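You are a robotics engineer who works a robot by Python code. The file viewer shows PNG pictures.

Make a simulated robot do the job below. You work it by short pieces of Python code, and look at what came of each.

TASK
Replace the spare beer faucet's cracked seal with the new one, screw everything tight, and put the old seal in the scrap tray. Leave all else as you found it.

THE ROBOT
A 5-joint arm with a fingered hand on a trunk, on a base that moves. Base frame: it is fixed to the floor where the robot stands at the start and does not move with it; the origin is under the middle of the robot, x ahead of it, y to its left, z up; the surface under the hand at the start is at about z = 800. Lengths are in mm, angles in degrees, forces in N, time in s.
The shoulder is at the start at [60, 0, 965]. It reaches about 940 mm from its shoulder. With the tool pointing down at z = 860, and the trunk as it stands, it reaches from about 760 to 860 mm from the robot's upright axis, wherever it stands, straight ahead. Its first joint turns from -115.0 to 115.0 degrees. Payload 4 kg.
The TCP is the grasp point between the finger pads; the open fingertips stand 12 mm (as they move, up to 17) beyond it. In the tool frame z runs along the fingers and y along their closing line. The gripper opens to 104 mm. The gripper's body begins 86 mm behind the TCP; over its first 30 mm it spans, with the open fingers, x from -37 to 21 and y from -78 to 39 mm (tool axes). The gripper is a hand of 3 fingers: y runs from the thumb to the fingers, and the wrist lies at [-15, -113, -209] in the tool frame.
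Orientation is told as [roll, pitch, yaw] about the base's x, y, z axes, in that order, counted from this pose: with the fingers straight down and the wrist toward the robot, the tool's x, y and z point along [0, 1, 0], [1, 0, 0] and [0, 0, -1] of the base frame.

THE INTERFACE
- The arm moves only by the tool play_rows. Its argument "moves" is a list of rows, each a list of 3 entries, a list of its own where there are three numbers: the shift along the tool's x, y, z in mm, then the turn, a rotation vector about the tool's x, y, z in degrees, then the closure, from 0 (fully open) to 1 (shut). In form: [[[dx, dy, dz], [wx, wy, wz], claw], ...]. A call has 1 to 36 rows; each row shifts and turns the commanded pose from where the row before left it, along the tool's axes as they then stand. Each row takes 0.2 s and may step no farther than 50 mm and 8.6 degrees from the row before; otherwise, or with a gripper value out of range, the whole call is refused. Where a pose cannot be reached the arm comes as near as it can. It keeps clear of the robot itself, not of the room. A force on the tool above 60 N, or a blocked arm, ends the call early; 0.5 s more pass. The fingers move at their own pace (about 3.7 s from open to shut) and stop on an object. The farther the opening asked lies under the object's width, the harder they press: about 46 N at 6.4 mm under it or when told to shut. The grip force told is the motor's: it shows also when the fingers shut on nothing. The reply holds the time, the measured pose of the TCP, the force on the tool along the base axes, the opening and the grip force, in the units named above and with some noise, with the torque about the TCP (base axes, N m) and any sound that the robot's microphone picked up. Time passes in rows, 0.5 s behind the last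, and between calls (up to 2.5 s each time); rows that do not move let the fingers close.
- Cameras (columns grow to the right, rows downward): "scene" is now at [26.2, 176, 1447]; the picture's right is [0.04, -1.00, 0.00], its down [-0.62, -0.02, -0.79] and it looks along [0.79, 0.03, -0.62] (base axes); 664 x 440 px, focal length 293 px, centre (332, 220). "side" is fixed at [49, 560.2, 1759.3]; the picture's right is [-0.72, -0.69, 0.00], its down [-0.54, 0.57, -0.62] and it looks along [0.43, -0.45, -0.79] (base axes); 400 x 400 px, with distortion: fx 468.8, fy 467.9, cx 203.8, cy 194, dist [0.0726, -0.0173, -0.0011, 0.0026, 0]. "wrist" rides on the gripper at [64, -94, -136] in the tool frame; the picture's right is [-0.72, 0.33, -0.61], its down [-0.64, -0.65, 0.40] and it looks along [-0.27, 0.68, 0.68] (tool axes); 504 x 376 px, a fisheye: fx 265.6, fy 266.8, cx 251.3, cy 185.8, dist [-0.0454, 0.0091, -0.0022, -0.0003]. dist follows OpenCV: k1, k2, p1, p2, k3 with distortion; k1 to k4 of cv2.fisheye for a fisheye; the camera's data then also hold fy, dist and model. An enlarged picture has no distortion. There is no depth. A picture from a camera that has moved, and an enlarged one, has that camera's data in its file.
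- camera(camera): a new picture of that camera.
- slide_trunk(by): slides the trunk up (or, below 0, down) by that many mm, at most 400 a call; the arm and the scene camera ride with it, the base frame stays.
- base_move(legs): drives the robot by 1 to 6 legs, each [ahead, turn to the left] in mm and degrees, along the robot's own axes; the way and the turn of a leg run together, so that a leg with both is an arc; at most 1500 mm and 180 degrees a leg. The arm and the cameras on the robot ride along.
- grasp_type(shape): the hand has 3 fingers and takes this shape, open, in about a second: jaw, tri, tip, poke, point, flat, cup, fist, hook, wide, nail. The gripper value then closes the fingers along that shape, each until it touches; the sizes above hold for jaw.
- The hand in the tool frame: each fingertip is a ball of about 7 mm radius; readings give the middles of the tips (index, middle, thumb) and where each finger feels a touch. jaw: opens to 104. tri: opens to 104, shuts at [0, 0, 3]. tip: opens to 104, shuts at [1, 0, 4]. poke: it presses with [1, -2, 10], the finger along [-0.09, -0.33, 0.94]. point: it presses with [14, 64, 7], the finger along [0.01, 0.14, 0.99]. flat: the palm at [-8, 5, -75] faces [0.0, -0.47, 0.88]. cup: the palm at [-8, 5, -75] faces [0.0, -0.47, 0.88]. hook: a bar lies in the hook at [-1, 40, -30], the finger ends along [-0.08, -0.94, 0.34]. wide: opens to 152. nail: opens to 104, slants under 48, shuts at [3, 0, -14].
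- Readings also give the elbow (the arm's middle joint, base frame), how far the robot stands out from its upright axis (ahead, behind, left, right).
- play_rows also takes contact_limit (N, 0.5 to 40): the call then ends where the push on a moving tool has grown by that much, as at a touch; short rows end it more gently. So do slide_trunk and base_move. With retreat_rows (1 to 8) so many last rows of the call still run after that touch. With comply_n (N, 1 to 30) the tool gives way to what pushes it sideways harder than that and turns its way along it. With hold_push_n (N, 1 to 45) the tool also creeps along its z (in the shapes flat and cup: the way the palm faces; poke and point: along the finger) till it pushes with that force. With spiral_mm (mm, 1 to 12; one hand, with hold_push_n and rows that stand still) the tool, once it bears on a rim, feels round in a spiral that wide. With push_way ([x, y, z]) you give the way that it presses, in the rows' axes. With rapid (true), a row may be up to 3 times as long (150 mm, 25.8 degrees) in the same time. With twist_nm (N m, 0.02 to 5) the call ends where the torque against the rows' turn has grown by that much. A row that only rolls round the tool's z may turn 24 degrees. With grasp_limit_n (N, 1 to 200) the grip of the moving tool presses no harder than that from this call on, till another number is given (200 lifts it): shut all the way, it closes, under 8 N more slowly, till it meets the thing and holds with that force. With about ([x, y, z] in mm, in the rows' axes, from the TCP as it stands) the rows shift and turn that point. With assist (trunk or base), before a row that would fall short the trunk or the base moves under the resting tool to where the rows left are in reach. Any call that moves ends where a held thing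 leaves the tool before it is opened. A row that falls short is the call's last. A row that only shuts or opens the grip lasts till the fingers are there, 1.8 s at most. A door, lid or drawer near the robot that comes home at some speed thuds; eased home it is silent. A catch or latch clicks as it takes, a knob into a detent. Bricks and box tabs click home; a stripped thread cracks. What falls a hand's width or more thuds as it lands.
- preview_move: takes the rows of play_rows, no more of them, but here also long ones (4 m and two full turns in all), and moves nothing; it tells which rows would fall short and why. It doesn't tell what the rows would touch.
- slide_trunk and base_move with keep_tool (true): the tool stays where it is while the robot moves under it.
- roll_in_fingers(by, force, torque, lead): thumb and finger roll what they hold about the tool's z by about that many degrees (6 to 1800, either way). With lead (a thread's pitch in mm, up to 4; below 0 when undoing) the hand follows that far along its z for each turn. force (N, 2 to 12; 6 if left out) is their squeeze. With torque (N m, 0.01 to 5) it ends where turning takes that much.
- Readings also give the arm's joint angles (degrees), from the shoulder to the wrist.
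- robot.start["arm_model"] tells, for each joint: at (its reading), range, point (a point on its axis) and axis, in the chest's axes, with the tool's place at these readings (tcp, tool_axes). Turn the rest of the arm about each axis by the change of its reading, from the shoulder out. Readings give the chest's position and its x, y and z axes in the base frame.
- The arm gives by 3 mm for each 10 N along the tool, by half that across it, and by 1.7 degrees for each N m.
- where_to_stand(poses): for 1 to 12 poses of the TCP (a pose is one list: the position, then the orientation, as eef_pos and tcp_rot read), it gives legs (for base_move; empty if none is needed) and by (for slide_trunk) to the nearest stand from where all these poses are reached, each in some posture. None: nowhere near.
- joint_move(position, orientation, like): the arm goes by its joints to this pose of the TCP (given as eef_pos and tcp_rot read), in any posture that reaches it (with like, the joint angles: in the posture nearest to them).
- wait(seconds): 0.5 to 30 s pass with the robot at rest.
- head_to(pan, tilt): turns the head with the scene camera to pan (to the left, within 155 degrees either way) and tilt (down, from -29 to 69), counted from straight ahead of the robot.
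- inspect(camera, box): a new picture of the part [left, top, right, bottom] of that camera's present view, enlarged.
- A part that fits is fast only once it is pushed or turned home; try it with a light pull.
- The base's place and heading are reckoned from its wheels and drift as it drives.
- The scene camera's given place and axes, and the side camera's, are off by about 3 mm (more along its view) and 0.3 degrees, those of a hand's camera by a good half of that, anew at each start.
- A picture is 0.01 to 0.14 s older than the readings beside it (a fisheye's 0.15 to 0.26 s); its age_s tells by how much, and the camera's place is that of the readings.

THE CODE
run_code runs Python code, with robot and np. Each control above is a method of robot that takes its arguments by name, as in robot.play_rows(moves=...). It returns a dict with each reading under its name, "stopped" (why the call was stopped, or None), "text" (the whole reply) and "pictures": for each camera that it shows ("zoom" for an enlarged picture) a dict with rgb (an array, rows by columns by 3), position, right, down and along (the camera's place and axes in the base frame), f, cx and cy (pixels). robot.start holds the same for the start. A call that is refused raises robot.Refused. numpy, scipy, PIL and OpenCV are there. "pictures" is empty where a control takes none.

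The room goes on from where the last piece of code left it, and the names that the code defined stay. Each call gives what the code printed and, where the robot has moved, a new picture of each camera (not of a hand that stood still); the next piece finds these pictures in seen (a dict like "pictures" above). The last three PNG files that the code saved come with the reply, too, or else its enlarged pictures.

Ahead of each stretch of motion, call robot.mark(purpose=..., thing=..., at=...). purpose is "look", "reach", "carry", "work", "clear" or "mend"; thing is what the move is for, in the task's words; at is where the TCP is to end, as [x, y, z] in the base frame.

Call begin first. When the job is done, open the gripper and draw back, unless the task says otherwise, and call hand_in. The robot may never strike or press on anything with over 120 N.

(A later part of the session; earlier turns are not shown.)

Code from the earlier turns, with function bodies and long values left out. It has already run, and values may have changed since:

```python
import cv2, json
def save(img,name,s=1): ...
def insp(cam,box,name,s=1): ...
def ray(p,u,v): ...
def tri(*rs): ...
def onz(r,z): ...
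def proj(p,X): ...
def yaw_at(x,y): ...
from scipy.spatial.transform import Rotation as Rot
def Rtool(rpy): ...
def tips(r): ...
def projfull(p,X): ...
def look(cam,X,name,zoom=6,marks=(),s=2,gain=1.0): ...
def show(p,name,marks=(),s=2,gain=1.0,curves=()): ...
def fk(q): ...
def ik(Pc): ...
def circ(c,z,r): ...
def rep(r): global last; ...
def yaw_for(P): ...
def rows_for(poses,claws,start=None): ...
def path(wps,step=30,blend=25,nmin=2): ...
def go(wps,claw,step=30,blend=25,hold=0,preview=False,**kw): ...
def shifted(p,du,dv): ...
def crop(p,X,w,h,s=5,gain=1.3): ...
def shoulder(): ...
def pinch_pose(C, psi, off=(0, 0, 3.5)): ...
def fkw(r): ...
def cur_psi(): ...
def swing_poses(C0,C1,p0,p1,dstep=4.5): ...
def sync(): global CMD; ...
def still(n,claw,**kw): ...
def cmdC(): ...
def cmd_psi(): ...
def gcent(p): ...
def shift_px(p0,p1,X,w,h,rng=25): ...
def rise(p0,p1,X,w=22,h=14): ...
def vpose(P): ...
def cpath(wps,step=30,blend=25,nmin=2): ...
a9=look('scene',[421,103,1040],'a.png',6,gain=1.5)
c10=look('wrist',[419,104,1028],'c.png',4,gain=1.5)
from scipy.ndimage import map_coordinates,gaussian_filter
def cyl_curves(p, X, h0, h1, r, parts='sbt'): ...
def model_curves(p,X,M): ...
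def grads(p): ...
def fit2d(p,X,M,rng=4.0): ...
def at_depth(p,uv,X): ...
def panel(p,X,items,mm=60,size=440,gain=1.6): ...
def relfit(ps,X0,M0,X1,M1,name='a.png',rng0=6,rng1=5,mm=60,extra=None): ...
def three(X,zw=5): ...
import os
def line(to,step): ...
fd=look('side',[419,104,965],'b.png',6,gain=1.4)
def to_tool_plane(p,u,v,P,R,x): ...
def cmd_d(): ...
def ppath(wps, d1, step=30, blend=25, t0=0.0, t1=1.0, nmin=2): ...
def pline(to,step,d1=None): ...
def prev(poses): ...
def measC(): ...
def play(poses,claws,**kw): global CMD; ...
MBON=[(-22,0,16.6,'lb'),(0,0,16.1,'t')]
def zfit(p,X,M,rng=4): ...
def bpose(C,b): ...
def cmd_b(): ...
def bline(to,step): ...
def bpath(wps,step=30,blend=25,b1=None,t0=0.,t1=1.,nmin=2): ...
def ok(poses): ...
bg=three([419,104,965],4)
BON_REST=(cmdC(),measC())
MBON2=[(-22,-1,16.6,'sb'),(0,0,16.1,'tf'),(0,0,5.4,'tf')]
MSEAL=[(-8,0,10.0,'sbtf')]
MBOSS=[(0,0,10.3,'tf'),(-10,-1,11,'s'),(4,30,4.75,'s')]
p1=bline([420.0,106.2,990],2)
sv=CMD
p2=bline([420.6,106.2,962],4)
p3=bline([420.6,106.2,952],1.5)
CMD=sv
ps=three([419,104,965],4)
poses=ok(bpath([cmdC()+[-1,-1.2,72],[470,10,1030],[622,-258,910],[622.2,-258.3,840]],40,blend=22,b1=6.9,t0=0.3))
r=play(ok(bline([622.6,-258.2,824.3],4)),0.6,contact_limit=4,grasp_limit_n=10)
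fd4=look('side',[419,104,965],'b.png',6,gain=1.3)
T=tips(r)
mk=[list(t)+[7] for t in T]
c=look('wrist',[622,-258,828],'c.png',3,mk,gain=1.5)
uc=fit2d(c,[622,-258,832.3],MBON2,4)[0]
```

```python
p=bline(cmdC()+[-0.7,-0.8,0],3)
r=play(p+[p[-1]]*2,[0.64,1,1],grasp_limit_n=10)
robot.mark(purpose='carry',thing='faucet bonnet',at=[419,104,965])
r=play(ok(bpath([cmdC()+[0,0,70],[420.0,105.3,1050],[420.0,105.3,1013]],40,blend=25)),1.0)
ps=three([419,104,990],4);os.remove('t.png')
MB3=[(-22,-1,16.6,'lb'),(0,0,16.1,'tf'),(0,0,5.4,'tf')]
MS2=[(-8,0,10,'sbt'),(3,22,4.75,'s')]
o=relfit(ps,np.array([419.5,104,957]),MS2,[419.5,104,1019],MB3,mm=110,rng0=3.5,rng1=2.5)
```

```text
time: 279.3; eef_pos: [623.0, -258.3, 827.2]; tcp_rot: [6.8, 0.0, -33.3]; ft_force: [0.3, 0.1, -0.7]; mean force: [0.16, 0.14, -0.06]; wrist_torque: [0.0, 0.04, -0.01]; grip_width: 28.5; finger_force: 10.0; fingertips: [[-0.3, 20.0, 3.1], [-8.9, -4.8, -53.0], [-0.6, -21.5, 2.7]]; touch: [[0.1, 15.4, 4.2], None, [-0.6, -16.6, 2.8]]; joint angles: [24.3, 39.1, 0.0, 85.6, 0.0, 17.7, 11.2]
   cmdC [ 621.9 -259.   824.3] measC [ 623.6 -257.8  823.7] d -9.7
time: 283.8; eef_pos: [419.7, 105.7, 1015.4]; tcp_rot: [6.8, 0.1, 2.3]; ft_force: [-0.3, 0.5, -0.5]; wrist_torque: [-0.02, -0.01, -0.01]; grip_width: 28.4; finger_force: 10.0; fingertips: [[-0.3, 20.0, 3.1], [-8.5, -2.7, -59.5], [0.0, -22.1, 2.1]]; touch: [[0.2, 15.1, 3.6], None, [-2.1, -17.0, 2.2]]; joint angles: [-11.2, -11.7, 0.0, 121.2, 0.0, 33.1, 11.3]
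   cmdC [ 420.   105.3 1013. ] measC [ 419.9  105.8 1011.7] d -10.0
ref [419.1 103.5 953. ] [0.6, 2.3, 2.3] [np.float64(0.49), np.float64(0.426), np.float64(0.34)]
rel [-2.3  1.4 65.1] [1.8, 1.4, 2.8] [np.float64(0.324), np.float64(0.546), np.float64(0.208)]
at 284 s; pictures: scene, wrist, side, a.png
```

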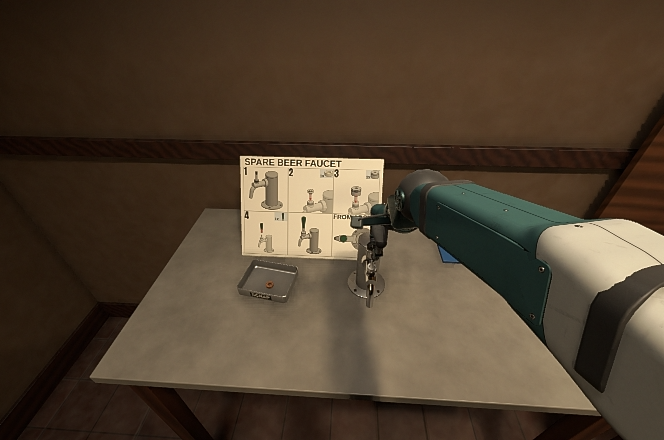

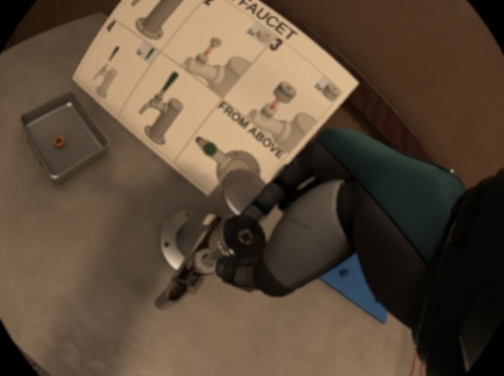

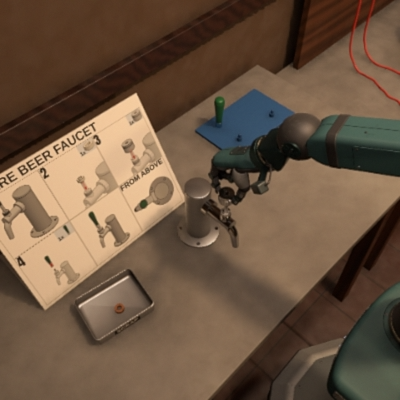

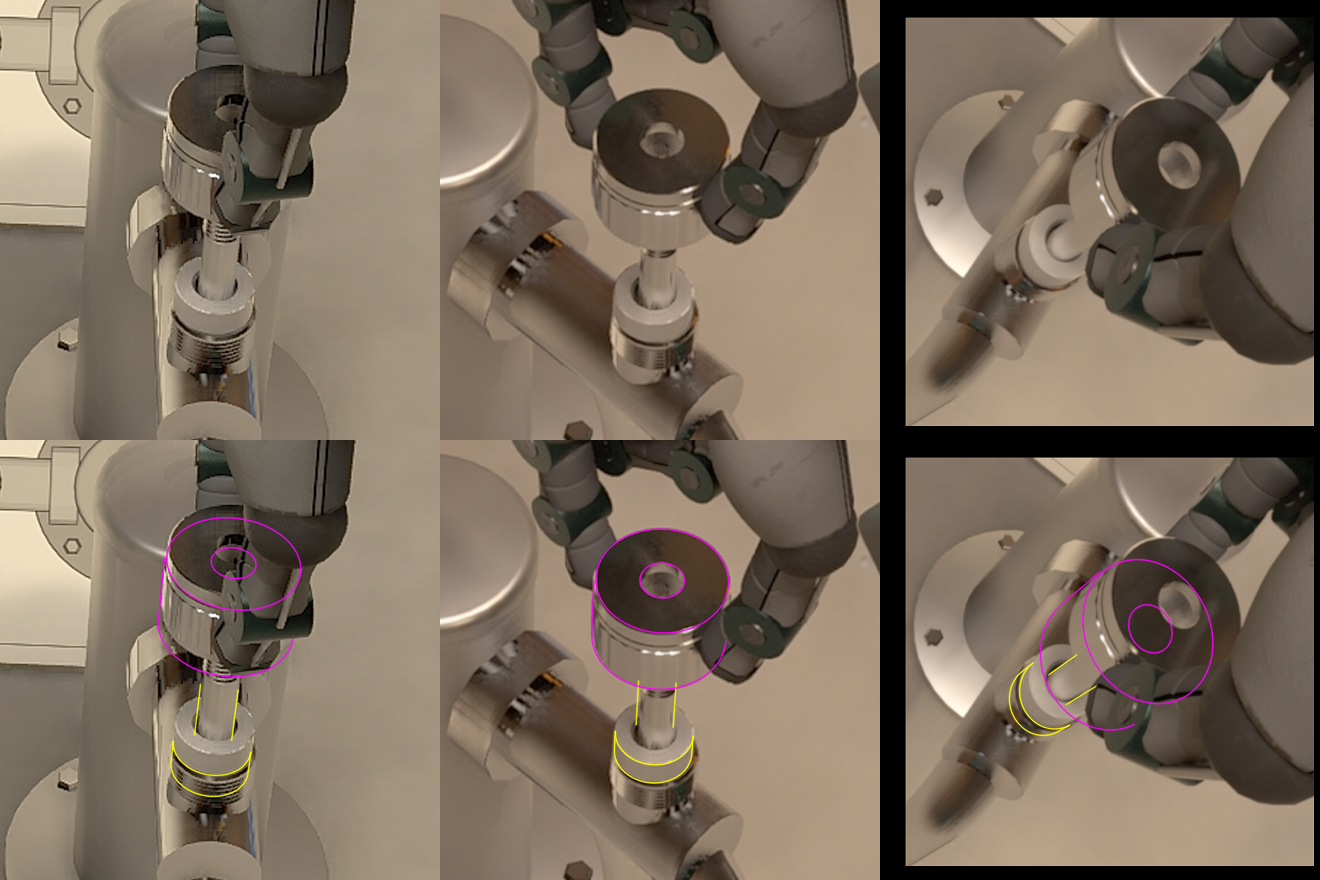

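```python
XT=np.array([418.8,104.5,964.0])
def camoff(p,X,M,rng=5):
    u=fit2d(p,X,M,rng)[0];return at_depth(p,u,X)-X
OFF=[camoff(a9,XT,[(0,0,16.1,'tf'),(0,0,5.4,'t'),(-10,-1,16.6,'s')],4),camoff(fd,XT,MBON2,4),camoff(c10,XT,[(0,0,16.1,'tf'),(0,0,5.4,'t')],4)]
print(OFF)
def locate(ps,X,M,rng=2.5,name='a.png',mm=70,offs=None):
    offs=OFF if offs is None else offs
    us=[fit2d(p,np.array(X)+o,M,rng) for p,o in zip(ps,offs)]
    rs=[(ray(p,*u[0])[0]-o,ray(p,*u[0])[1]) for p,u,o in zip(ps,us,offs)]
    Y,e=tri(*rs);print('at',Y,e,[round(u[1],2) for u in us],'fixed cams only',tri(*rs[:2]))
    save(np.hstack([panel(p,Y+o+[0,0,-8],[(at_depth(p,u[0],Y+o),M)],mm) for p,u,o in zip(ps,us,offs)]),name)
    return Y
Y=locate(ps,[419.2,105.3,1020],MB3)
Y0=locate(bg,[418.8,104.5,969],MB3,name='b.png')
```

```text
[array([ 0.36801028, -2.0100744 ,  0.65227177]), array([-0.18250134,  0.95883181, -0.63256111]), array([-0.25996737, -1.24341418,  0.10223767])]
at [ 419.5  105.  1020.6] [0.2, 0.8, 0.9] [np.float64(0.44), np.float64(0.56), np.float64(0.38)] fixed cams only (array([ 419.9,  104.5, 1020.5]), [0.3, 0.3])
at [418.7 104.6 968.8] [0.6, 0.5, 1.1] [np.float64(0.36), np.float64(0.54), np.float64(0.33)] fixed cams only (array([418.7, 103.9, 968.5]), [0.1, 0.1])
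at 284 s; pictures: a.png, b.png
```

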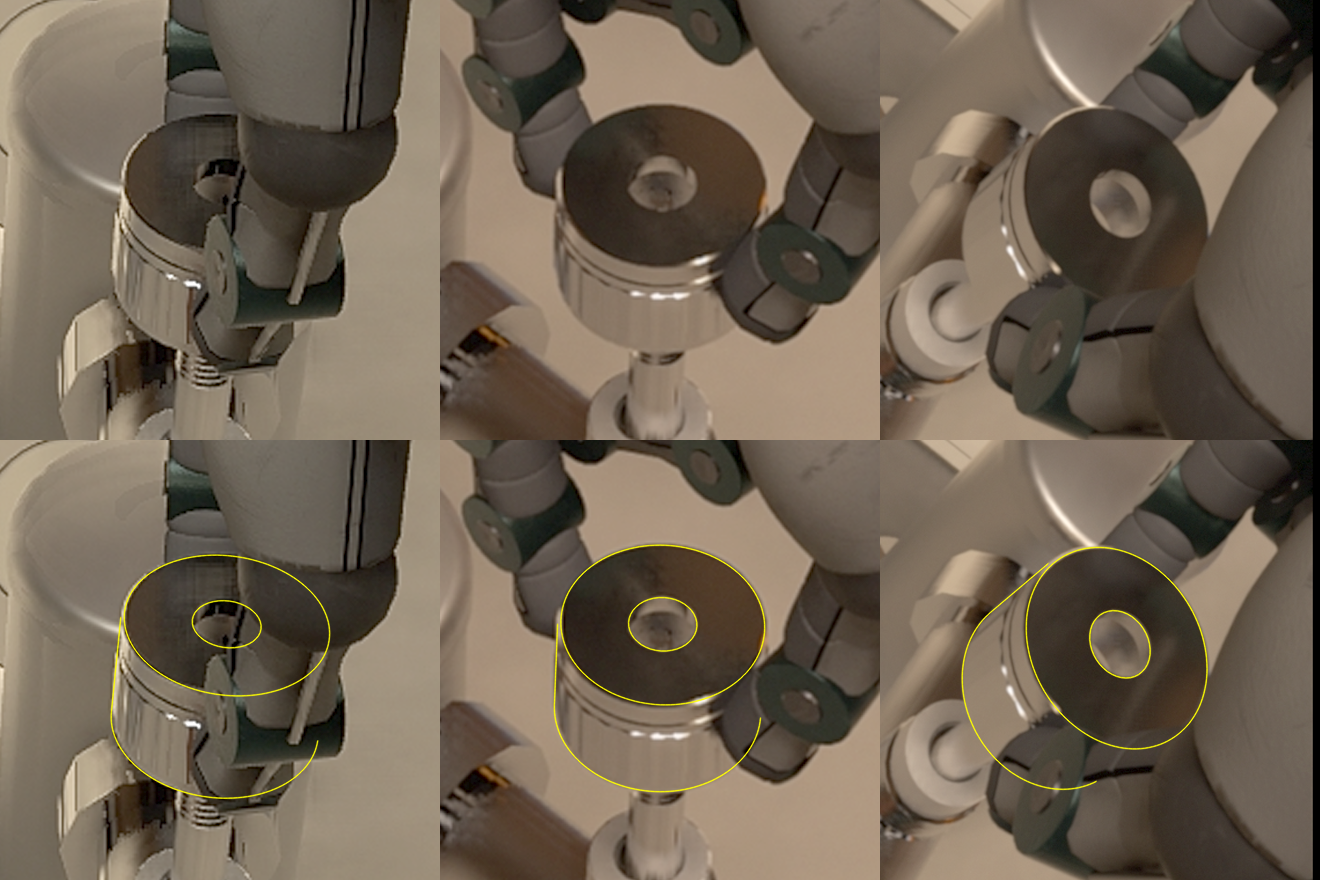

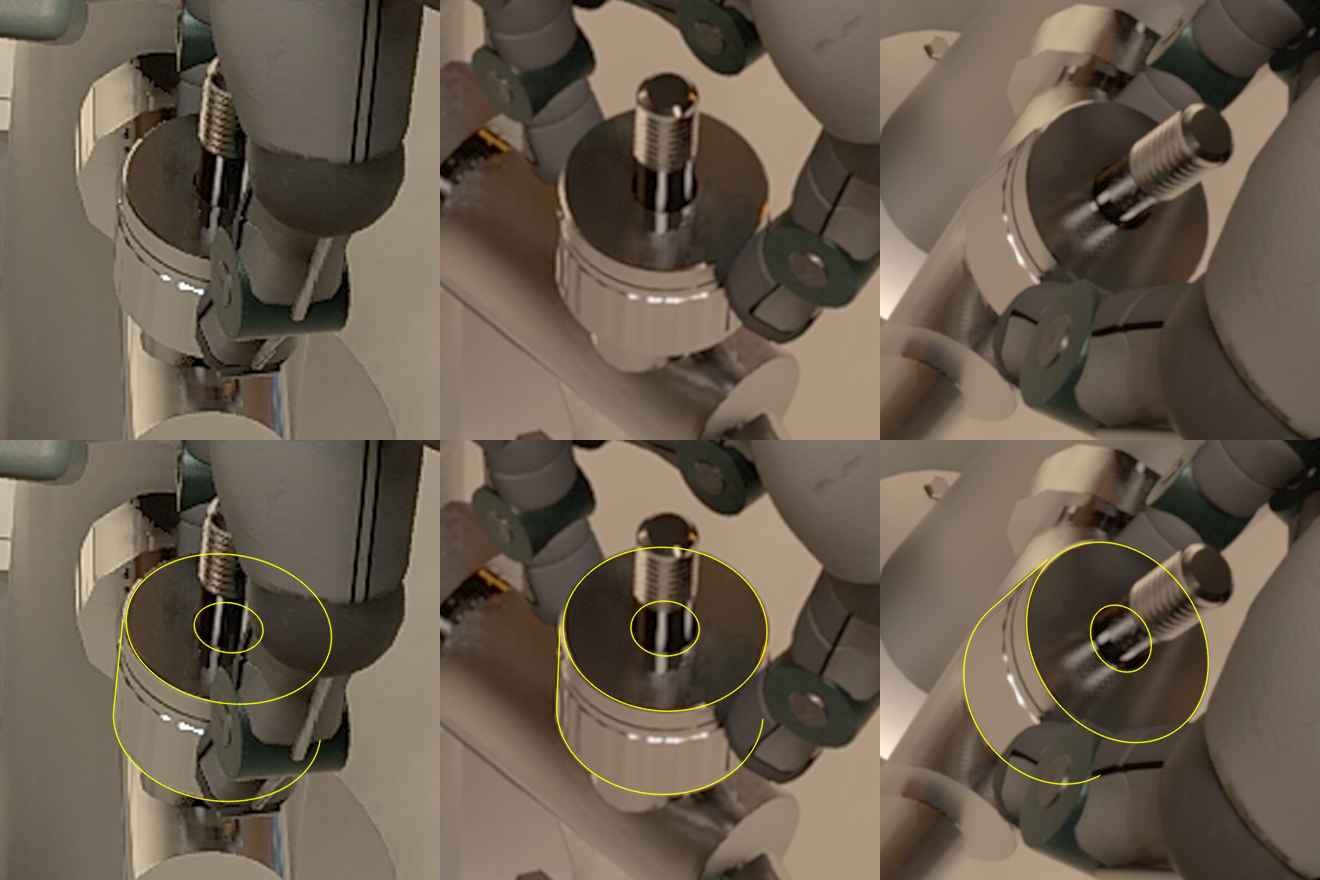

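```python
def chain(segs,fn=None):
    global CMD
    fn=fn or bline;sv=CMD;out=[]
    for to,st in segs:
        out+=fn(to,st);CMD=list(out[-1])
    CMD=sv;return out
r=play(ok(chain([([419.6,104.8,994],4.5),([419.6,104.8,985],1.8),([419.8,104.8,974],3.7),([419.8,104.8,955],1.8)])),1.0,contact_limit=3)
ps=three([419,104,970],4);os.remove('t.png')
Y=locate(ps,[418.8,104.5,measC()[2]+8.9],MB3);print(zfit(ps[1],[420.3,103.3,Y[2]-4.7],MBON,2))
```

```text
stopped: stopped in row 13: the force on the tool changed by as much as was asked; the commanded pose now lies on the row's line, as far along as the tool got; time: 286.8; eef_pos: [418.9, 103.6, 984.1]; tcp_rot: [6.7, 0.1, 2.3]; ft_force: [0.2, 2.0, 0.5]; wrist_torque: [0.0, 0.02, -0.01]; grip_width: 26.1; finger_force: 11.0; fingertips: [[-0.3, 20.0, 3.1], [-8.5, -2.7, -59.5], [-0.3, -22.0, 3.4]]; touch: [[0.4, 16.0, 4.3], None, [0.3, -16.1, 2.9]]; joint angles: [-11.1, -10.5, 0.0, 125.3, 0.0, 27.8, 11.2]; stopped in row 13: the force on the tool changed by as much as was asked; the commanded pose now lies on the row's line, as far along as the tool got
   cmdC [419.7 104.8 980.6] measC [418.6 104.2 980.4] d -10.0
at [418.1 104.3 988.3] [0.9, 1.1, 1.3] [np.float64(0.34), np.float64(0.48), np.float64(0.27)] fixed cams only (array([418.1, 103.6, 988. ]), [0.7, 0.7])
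(983.31, array([0.83, 0.05]), np.float64(0.449))
at 287 s; pictures: scene, wrist, side, a.png
```

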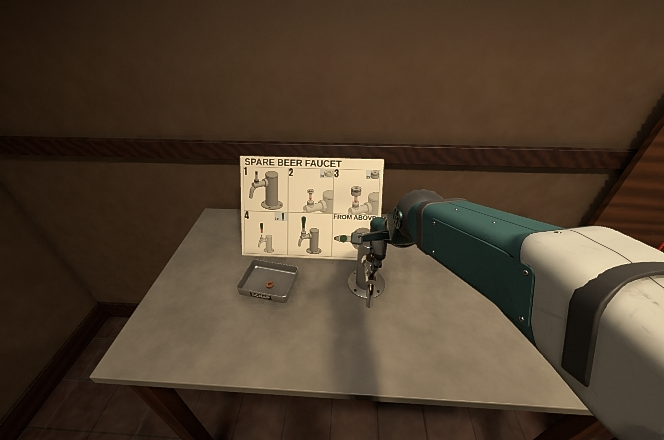

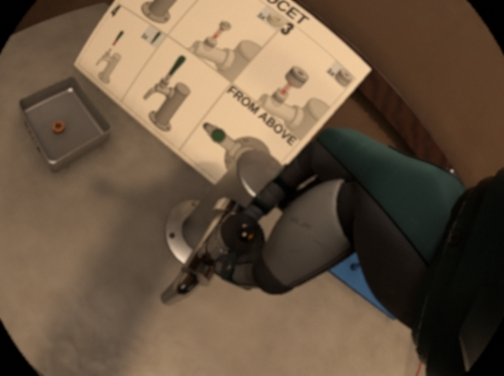

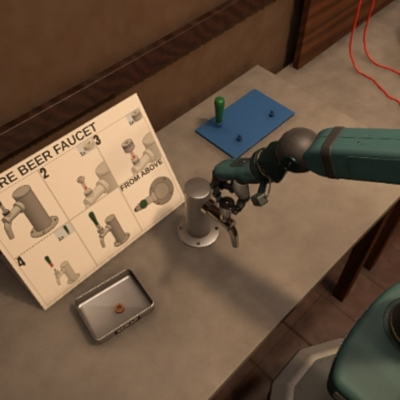

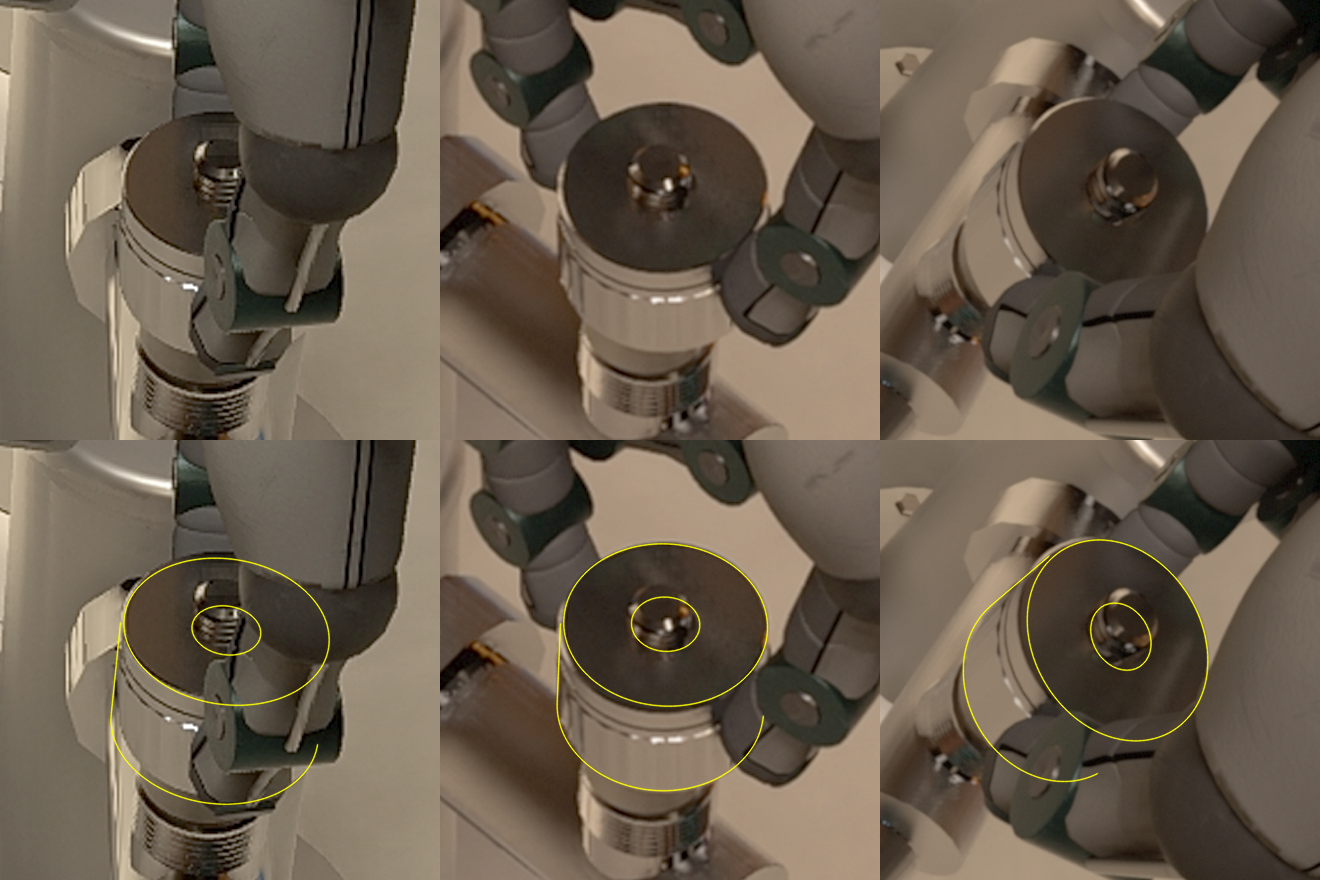

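```python
from scipy.optimize import minimize
def tilted_curves(p,X,tx,ty,M):
    ax=np.array([np.tan(np.radians(tx)),np.tan(np.radians(ty)),1.]);ax/=np.linalg.norm(ax)
    v=np.cross([0,0,1],ax);Rm=Rot.from_rotvec(v/max(np.linalg.norm(v),1e-9)*np.arccos(ax[2])).as_matrix()
    q={'position':Rm.T@(np.array(p['position'])-X)}
    return [c@Rm.T+X for c in model_curves(q,np.zeros(3),M)]
def projn(p,C):
    q=C-p['position'];z=q@p['along'];return np.c_[p['cx']+p['f']*(q@p['right'])/z,p['cy']+p['f']*(q@p['down'])/z]
def escore(p,curves):
    U=[];N=[]
    for c in curves:
        u=projn(p,c);t=np.gradient(u,axis=0);t/=np.linalg.norm(t,axis=1)[:,None];U.append(u);N.append(np.c_[-t[:,1],t[:,0]])
    Q=np.vstack(U)-.5;N=np.vstack(N);e=0
    for gx,gy in grads(p): e=e+(map_coordinates(gx,[Q[:,1],Q[:,0]],order=1)*N[:,0]+map_coordinates(gy,[Q[:,1],Q[:,0]],order=1)*N[:,1])**2
    return (e**.25).mean()
def fit5(ps,X,M,name='a.png',mm=70,t0=((0,0),(0,4),(0,-4),(3,0),(-3,0)),offs=None,dz=-8):
    offs=OFF if offs is None else offs;X=np.array(X,float);n=len(ps)
    def pos(x,i): return X+x[:3]+offs[i]+x[5+2*i]*ps[i]['right']+x[6+2*i]*ps[i]['down']
    def f(x): return -sum(escore(p,tilted_curves(p,pos(x,i),x[3],x[4],M)) for i,p in enumerate(ps))+0.01*np.sum(x[5:]**2)
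    best=None
    for t in t0:
        x0=np.r_[0,0,0,t,np.zeros(2*n)]
        s=minimize(f,x0,method='Nelder-Mead',options=dict(initial_simplex=np.vstack([x0,x0+np.diag(np.r_[.6,.6,.6,2,2,np.full(2*n,.5)])]),maxfev=700,xatol=.02,fatol=1e-4,adaptive=True))
        if best is None or s.fun<best.fun: best=s
    x=best.x;print('pos',(X+x[:3]).round(1),'lean x,y',x[3:5].round(1),x[5:].round(1),round(best.fun,3))
    ims=[]
    for i,p in enumerate(ps):
        Xc=X+x[:3]+offs[i]+[0,0,dz];im=panel(p,Xc,[],mm);k=p['f']/((Xc-p['position'])@p['along']);s=440/(mm*k);c=proj(p,Xc)
        for cv in tilted_curves(p,pos(x,i),x[3],x[4],M):
            pts=(projn(p,cv)-c)*s+[220,660];cv2.polylines(im,[np.round(pts*16).astype(np.int32)],False,(255,255,0),1,cv2.LINE_AA,4)
        ims.append(im)
    save(np.hstack(ims),name);return X+x[:3],x[3:5]
Yb,tl=fit5(ps,Y,MB3)
```

```text
pos [417.8 104.9 989.1] lean x,y [-1.1  3.8] [ 0.8  0.4  0.4 -0.4 -1.3 -0.9] -1.221
at 287 s; pictures: a.png
```

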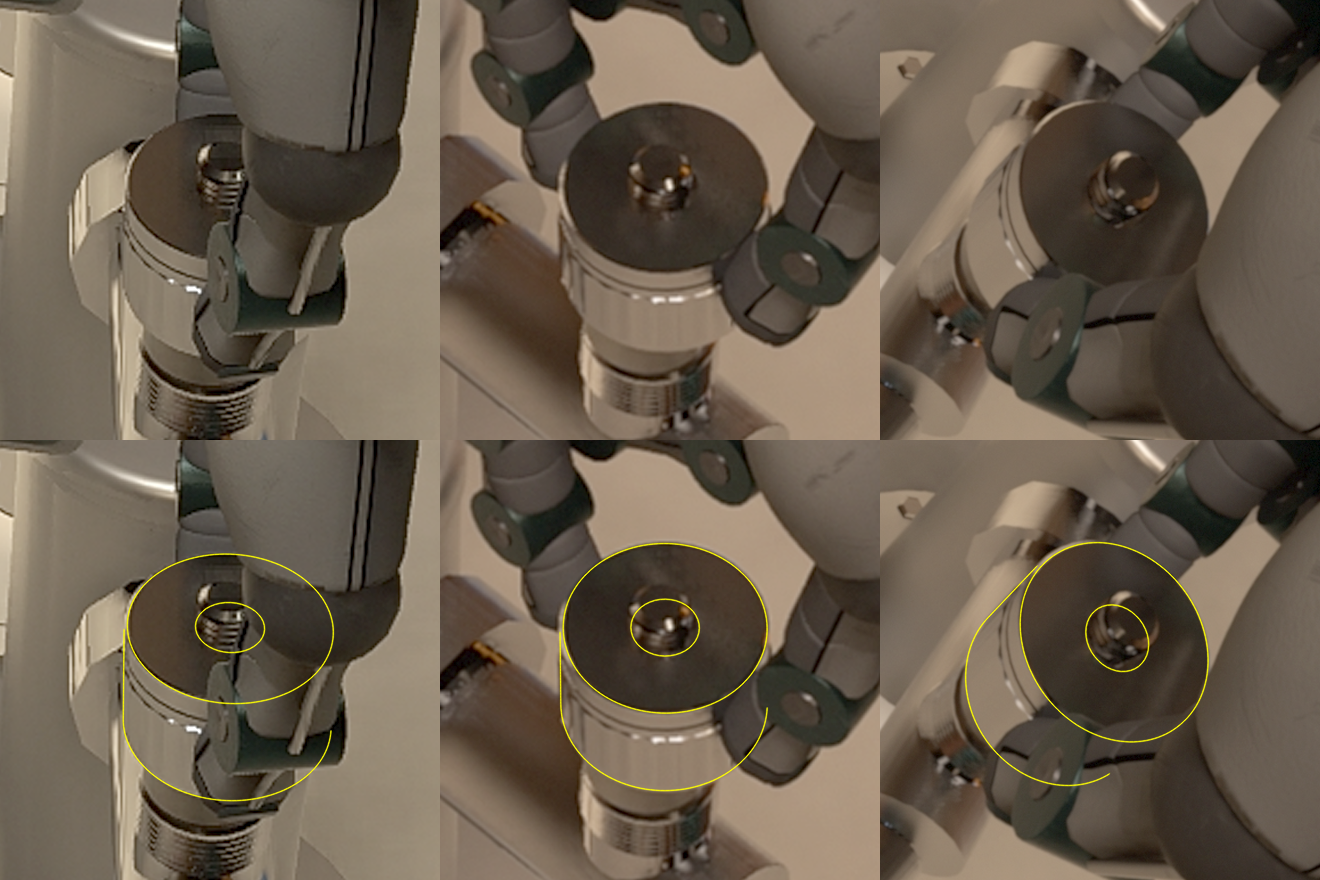

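```python
r=play(ok(bpath([[420.3,105.7,976]],2.5,b1=10.0)),1.0,contact_limit=4)
ps=three([419,104,970],4);os.remove('t.png')
Yb,tl=fit5(ps,[418.8,104.5,measC()[2]+8.7],MB3)
```

```text
time: 287.9; eef_pos: [419.9, 104.4, 980.4]; tcp_rot: [9.9, 0.2, -1.9]; ft_force: [0.4, 0.3, 0.1]; wrist_torque: [-0.02, 0.01, 0.04]; grip_width: 25.4; finger_force: 9.7; fingertips: [[-0.3, 20.0, 3.1], [-8.5, -2.7, -59.5], [-1.4, -22.0, 2.9]]; touch: [[0.4, 14.0, 3.7], None, [-1.5, -17.1, 2.8]]; joint angles: [-10.8, -10.6, 0.0, 126.4, 0.0, 26.3, 16.1]
   cmdC [420.3 105.7 976. ] measC [419.5 105.1 976.8] d -14.3
pos [418.8 104.6 985.5] lean x,y [-1.3  0.6] [ 0.7  0.5  0.5 -0.3 -0.5 -1. ] -1.108
at 288 s; pictures: scene, wrist, side, a.png
```

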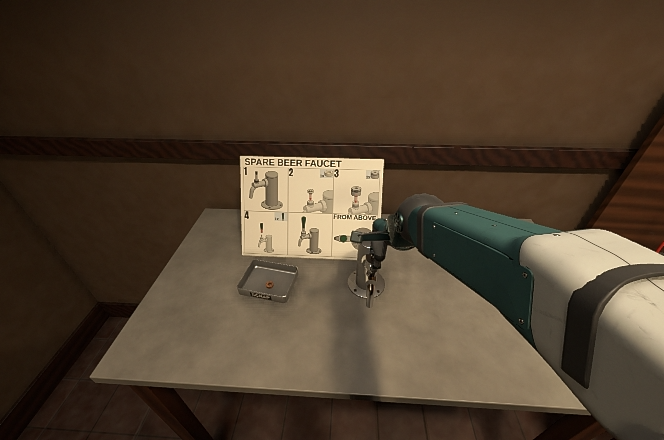

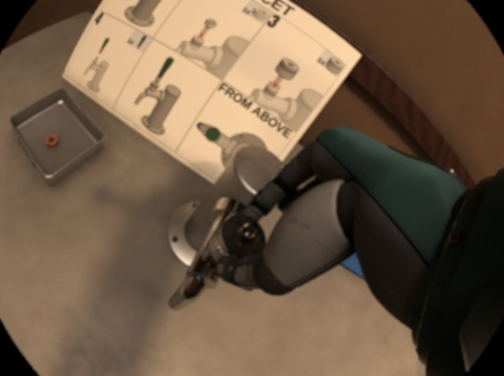

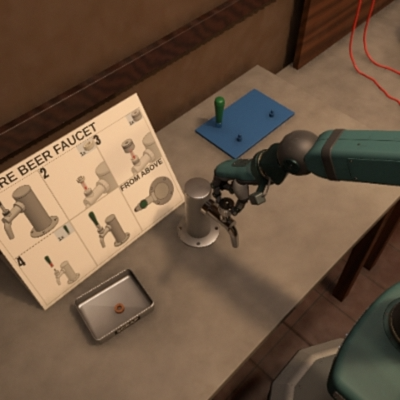

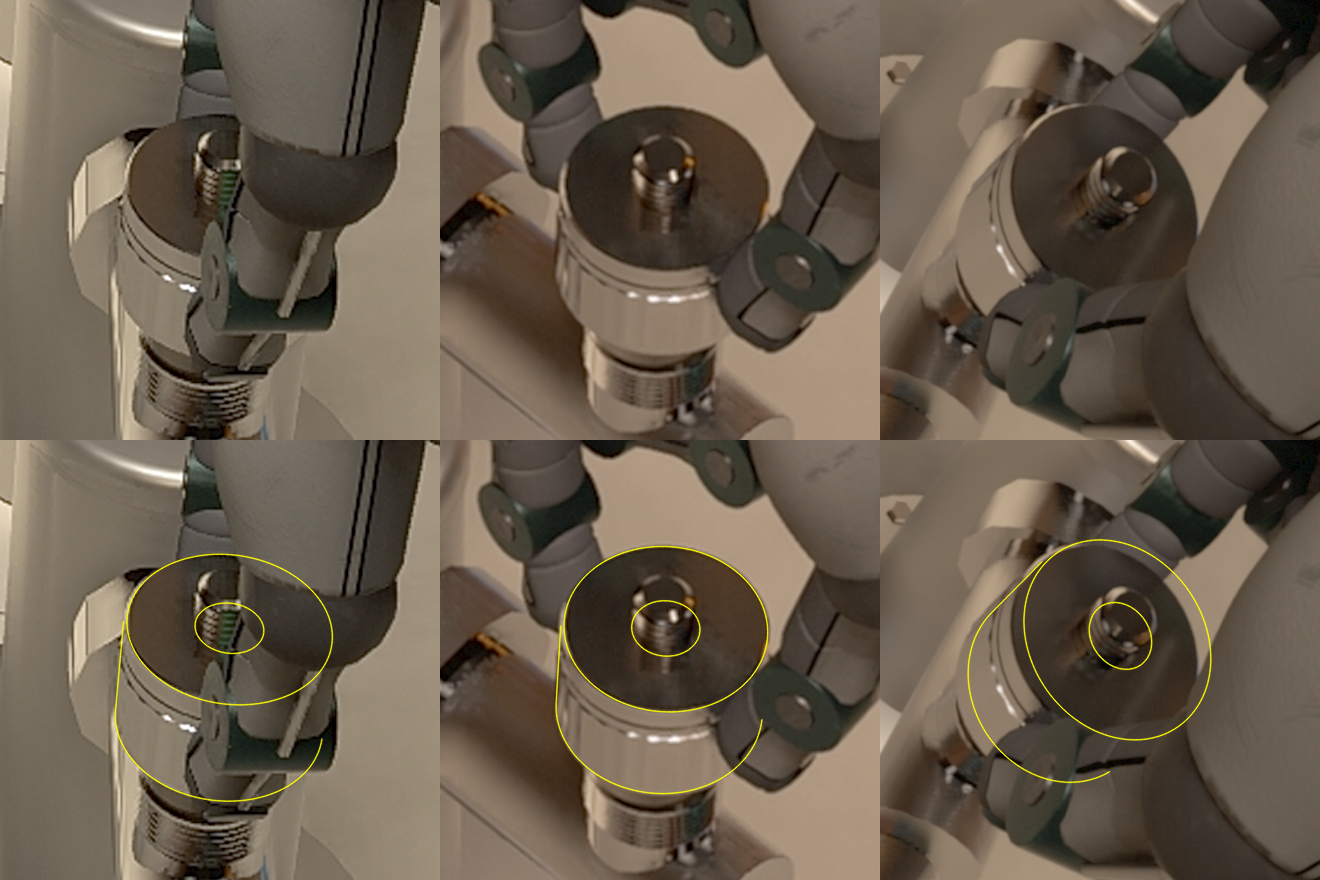

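```python
r=play(ok(bline([420.3,105.8,955],1.8)),1.0,contact_limit=4)
ps=three([419,104,970],4);os.remove('t.png')
Yb,tl=fit5(ps[:2],[418.8,104.5,measC()[2]+8.4],MB3);print(zfit(ps[1],[420.3,103.3,Yb[2]-4.7],MBON,2))
```

```text
stopped: stopped in row 12: the force on the tool changed by as much as was asked; the commanded pose now lies on the row's line, as far along as the tool got; time: 290.9; eef_pos: [419.7, 106.6, 964.3]; tcp_rot: [9.8, 0.0, -1.9]; ft_force: [-0.1, 0.0, 1.2]; wrist_torque: [0.03, -0.04, -0.01]; grip_width: 26.3; finger_force: 10.3; fingertips: [[-0.3, 20.0, 3.1], [-8.5, -2.7, -59.5], [-1.1, -21.6, 2.7]]; touch: [[0.0, 14.3, 3.9], None, [-1.2, -16.6, 3.1]]; joint angles: [-10.9, -9.4, 0.0, 128.2, 0.0, 23.3, 16.1]; stopped in row 12: the force on the tool changed by as much as was asked; the commanded pose now lies on the row's line, as far along as the tool got
   cmdC [420.3 105.8 960.8] measC [419.4 106.5 960.3] d -14.3
pos [418.5 105.1 969.6] lean x,y [-1.2  0.6] [0.1 0.2 0.2 0.1] -0.895
(963.79, array([0.02, 0.  ]), np.float64(0.56))
at 291 s; pictures: scene, wrist, side, a.png
```

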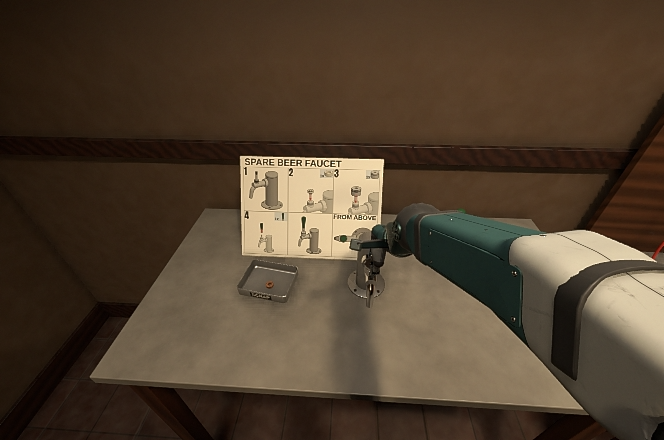

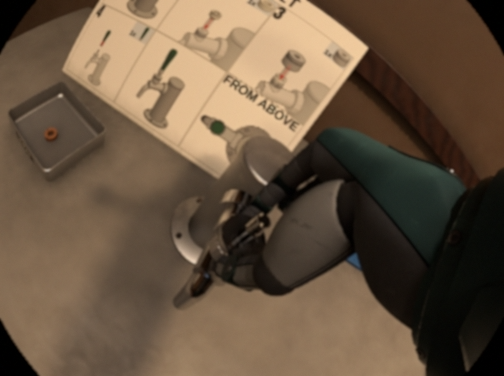

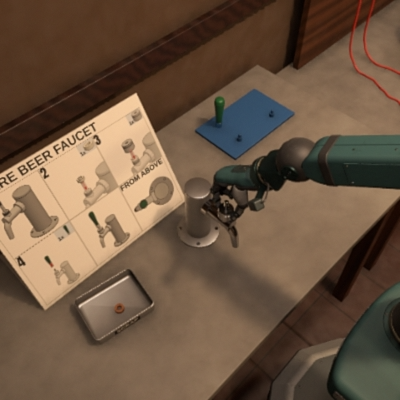

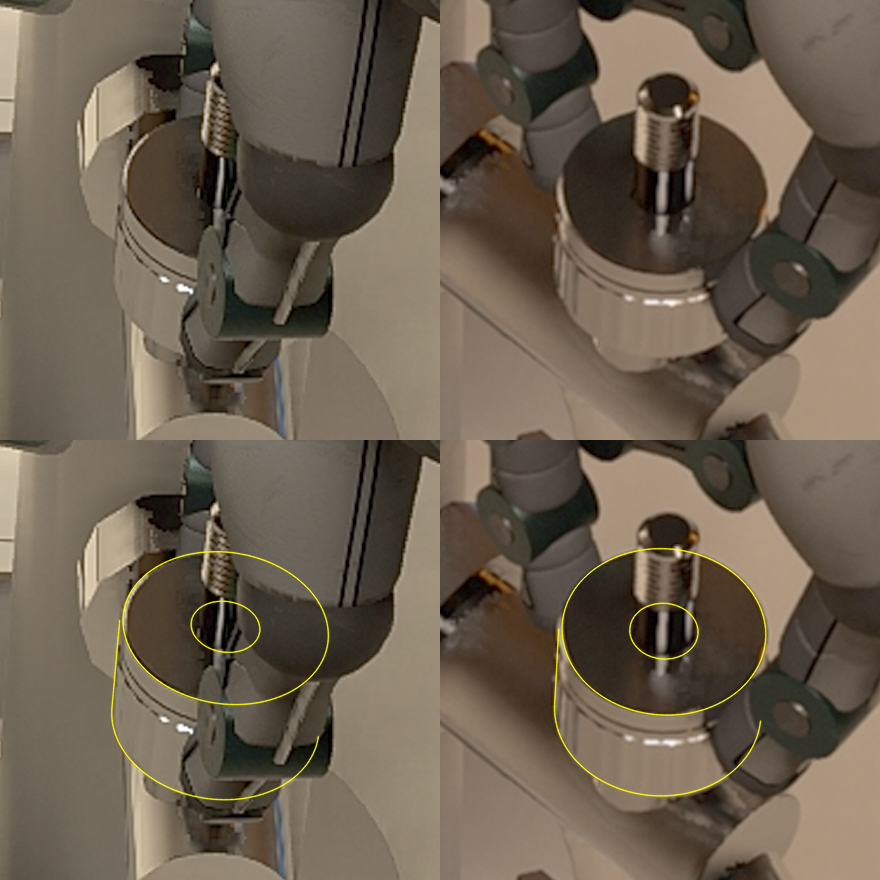

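```python
robot.mark(purpose='work',thing='faucet bonnet (screw on)',at=[419,104,960])
r=rep(robot.roll_in_fingers(by=400,force=6));print(measC())
ps=three([419,104,965],4);os.remove('t.png')
z=zfit(ps[1],[420.3,103.3,962.5],MBON,2);print(z)
Yb,tl=fit5(ps[:2],[418.8,104.5,z[0]+4.8],MB3)
```

```text
time: 315.3; eef_pos: [419.8, 106.7, 963.9]; tcp_rot: [9.8, 0.1, -1.9]; ft_force: [-0.1, 1.3, 0.6]; wrist_torque: [0.01, 0.02, 0.0]; grip_width: 29.4; finger_force: 0.1; fingertips: [[7.4, 23.1, 4.9], [-8.4, -2.6, -50.6], [-8.0, -24.7, 4.0]]; joint angles: [-10.9, -9.3, 0.0, 128.2, 0.0, 23.2, 16.1]; fingers rolled: 402.0; strokes: 12
[419.6 106.6 959.8]
(961.59, array([-0.02, -0.  ]), np.float64(0.572))
pos [418.  104.8 967.4] lean x,y [-1.1  0.1] [ 0.2  0.2 -0.2  0. ] -0.941
at 315 s; pictures: scene, wrist, side, a.png
```

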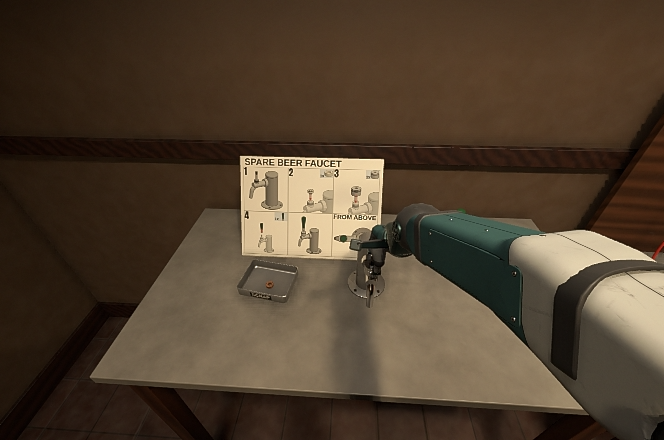

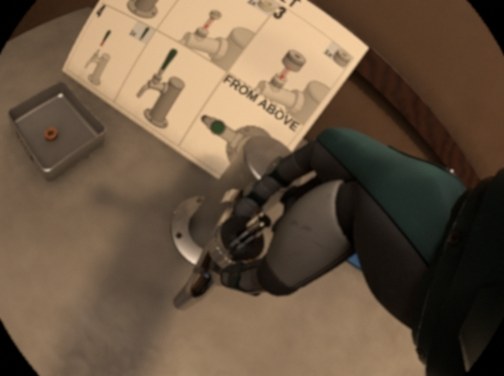

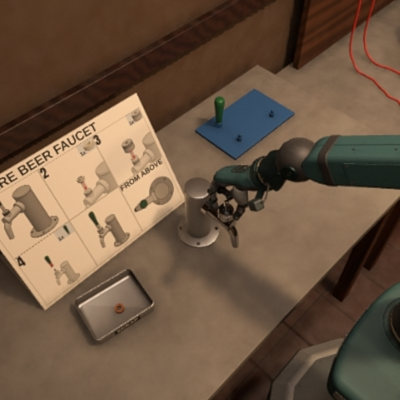

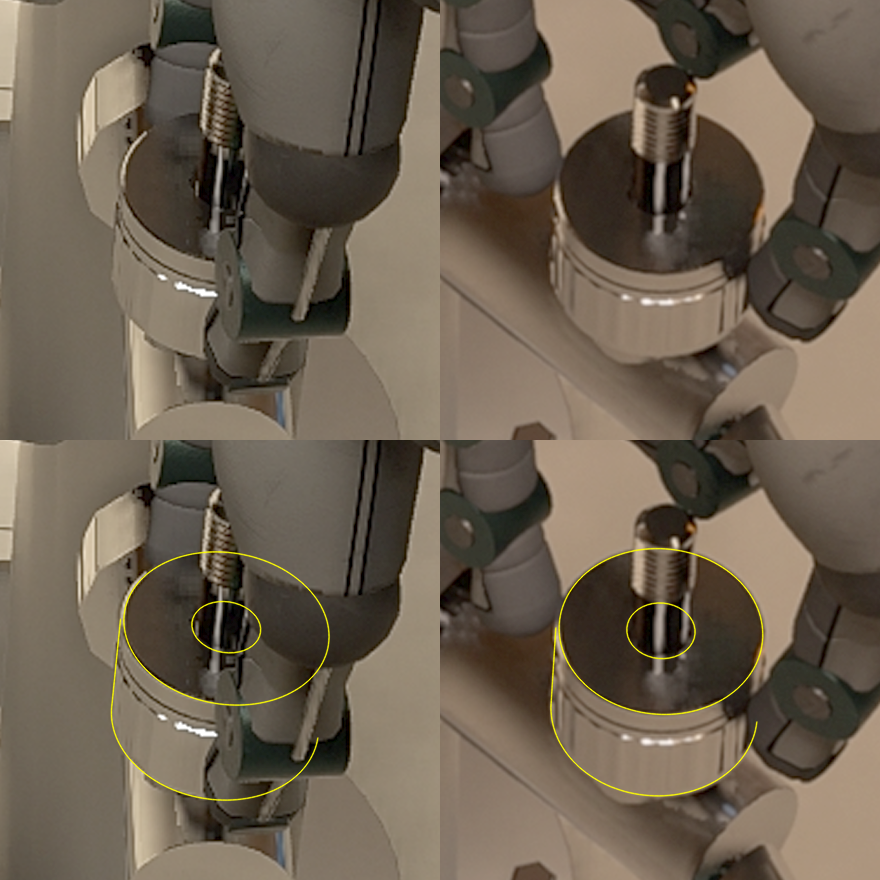

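```python
r=play(bpath([[419.9,104.9,957.3]],6,b1=8.0,nmin=1),0.66)
r=rep(robot.roll_in_fingers(by=420,force=6));print(measC())
b=look('side',[419,104,965],'b.png',6,gain=1.4);print(zfit(b,[420.3,103.3,960],MBON,1.5))
if not r['stopped']:
    r=rep(robot.roll_in_fingers(by=200,force=10));print(measC())
    b=look('side',[419,104,965],'b.png',6,gain=1.4);print(zfit(b,[420.3,103.3,960],MBON,1.5))
```

```text
time: 316.1; eef_pos: [418.7, 104.2, 959.8]; tcp_rot: [7.8, 0.1, 0.6]; ft_force: [-0.7, 0.5, -0.5]; wrist_torque: [-0.01, 0.0, -0.01]; grip_width: 32.5; finger_force: 0.1; fingertips: [[0.6, 25.0, 3.6], [-9.5, -3.3, -48.0], [-0.7, -25.7, 2.9]]; joint angles: [-10.9, -8.7, 0.0, 128.0, 0.0, 23.1, 12.9]
   cmdC [419.9 104.9 957.3] measC [419.4 104.4 956. ] d -11.5
time: 342.4; eef_pos: [418.8, 104.2, 959.6]; tcp_rot: [7.9, 0.0, 0.6]; ft_force: [-0.2, 0.8, 0.4]; mean force: [-1.2, 0.38, 0.15]; wrist_torque: [0.0, -0.01, 0.02]; grip_width: 31.7; finger_force: 0.1; fingertips: [[5.8, 22.6, 4.2], [-8.1, -3.1, -50.8], [-7.3, -25.7, 3.7]]; joint angles: [-10.9, -8.7, 0.0, 128.1, 0.0, 23.0, 13.0]; fingers rolled: 418.0; strokes: 12
[419.4 104.4 955.6]
(959.3, array([-0.09, -0.01]), np.float64(0.559))
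stopped: it turns too hard, or the strokes slip, at about 0.33 N m; time: 351.6; eef_pos: [418.8, 104.4, 959.6]; tcp_rot: [7.9, 0.0, 0.6]; ft_force: [0.8, -0.1, -0.4]; mean force: [-2.29, -0.36, -0.02]; wrist_torque: [0.01, 0.01, -0.01]; grip_width: 34.0; finger_force: 0.1; fingertips: [[0.0, 24.8, 3.7], [-9.1, -3.8, -51.6], [0.3, -26.7, 4.8]]; joint angles: [-10.9, -8.7, 0.0, 128.1, 0.0, 23.0, 13.0]; fingers rolled: 90.0; strokes: 3
[419.3 104.6 955.6]
(959.19, array([0.05, 0.  ]), np.float64(0.549))
at 352 s; pictures: scene, wrist, side, b.png
```

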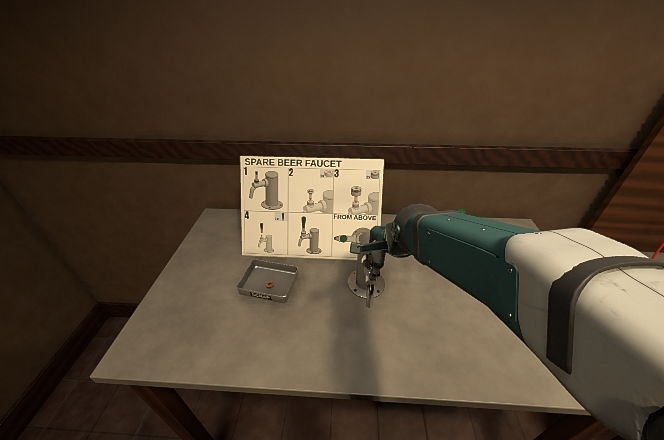

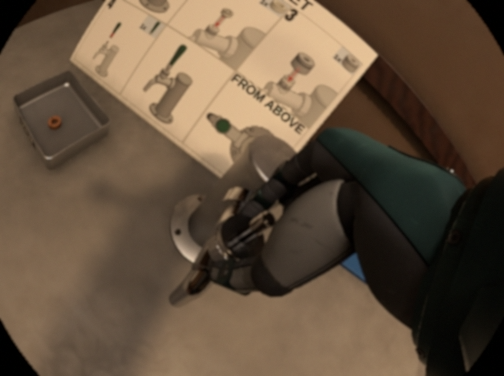

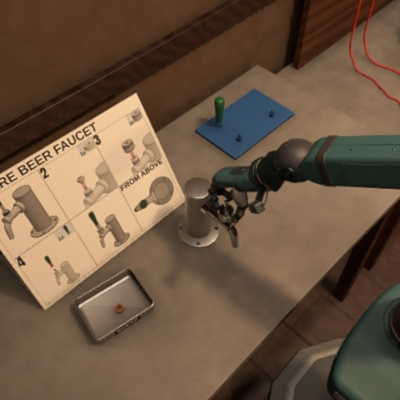

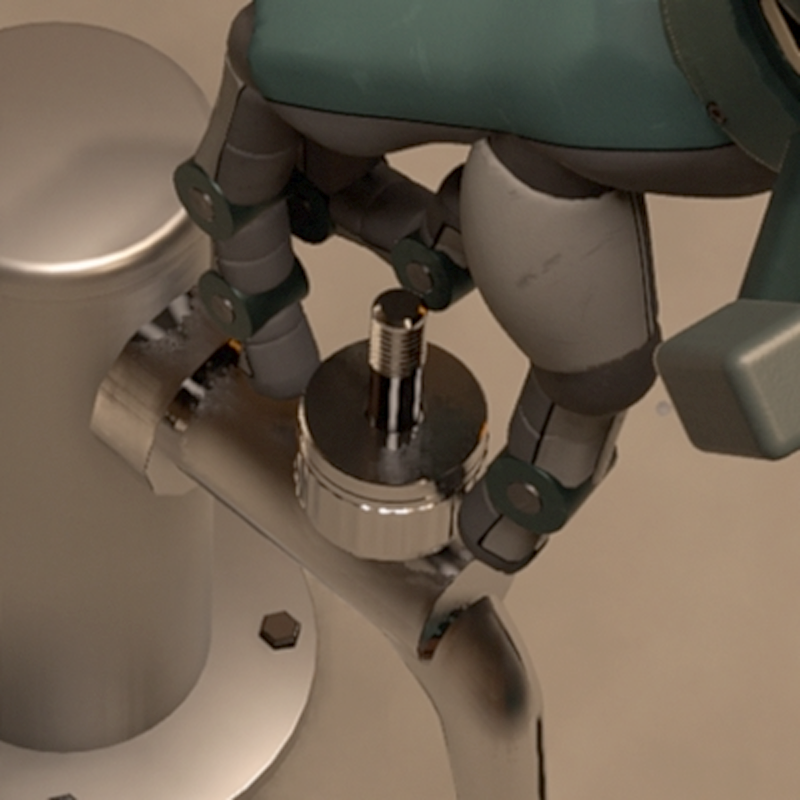

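```python
r=still(2,1.0,grasp_limit_n=35)
t0=[look('scene',[419,104,965],'t.png',6),look('side',[419,104,965],'t.png',6)]
C=cmdC()
r=play(ok(swing_poses(C,C,cmd_psi(),-24,2)),1.0,twist_nm=0.5)
t1=[look('scene',[419,104,965],'t.png',6),look('side',[419,104,965],'t.png',6)];os.remove('t.png')
print(zfit(t1[1],[420.3,103.3,960],MBON,1.5))
save(np.hstack([crop(p,[419,104,955],110,130,4) for p in (fd,t0[1],t1[1])]),'a.png')
```

```text
time: 353.1; eef_pos: [419.5, 105.7, 958.7]; tcp_rot: [7.7, 0.1, 0.8]; ft_force: [-0.7, -0.5, 1.0]; mean force: [-0.89, -0.09, 0.06]; wrist_torque: [0.0, 0.04, 0.1]; grip_width: 22.4; finger_force: 35.0; fingertips: [[-0.5, 18.6, 3.7], [-9.6, -3.0, -54.5], [-2.9, -21.0, 3.3]]; touch: [[0.2, 16.5, 4.2], None, [-1.1, -17.2, 3.0]]; joint angles: [-11.1, -8.7, 0.0, 128.1, 0.0, 23.1, 12.9]
   cmdC [419.9 104.9 957.3] measC [419.3 105.9 955.1] d -11.5
time: 356.2; eef_pos: [417.7, 104.9, 959.4]; tcp_rot: [29.2, 0.0, -23.4]; ft_force: [0.3, -3.6, -1.1]; wrist_torque: [-0.04, 0.01, 0.3]; grip_width: 22.3; finger_force: 35.1; fingertips: [[1.2, 19.2, 4.1], [-8.6, -2.5, -59.1], [-2.4, -20.7, 1.8]]; touch: [[-0.1, 16.6, 4.2], None, [-2.1, -16.2, 3.1]]; joint angles: [-9.4, -13.4, 0.0, 137.7, 0.0, 10.0, 42.7]
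   cmdC [419.9 104.9 957.3] measC [418.5 106.1 955.9] d -36.1
(959.01, array([-0.01, -0.  ]), np.float64(0.439))
at 356 s; pictures: scene, wrist, side, a.png
```

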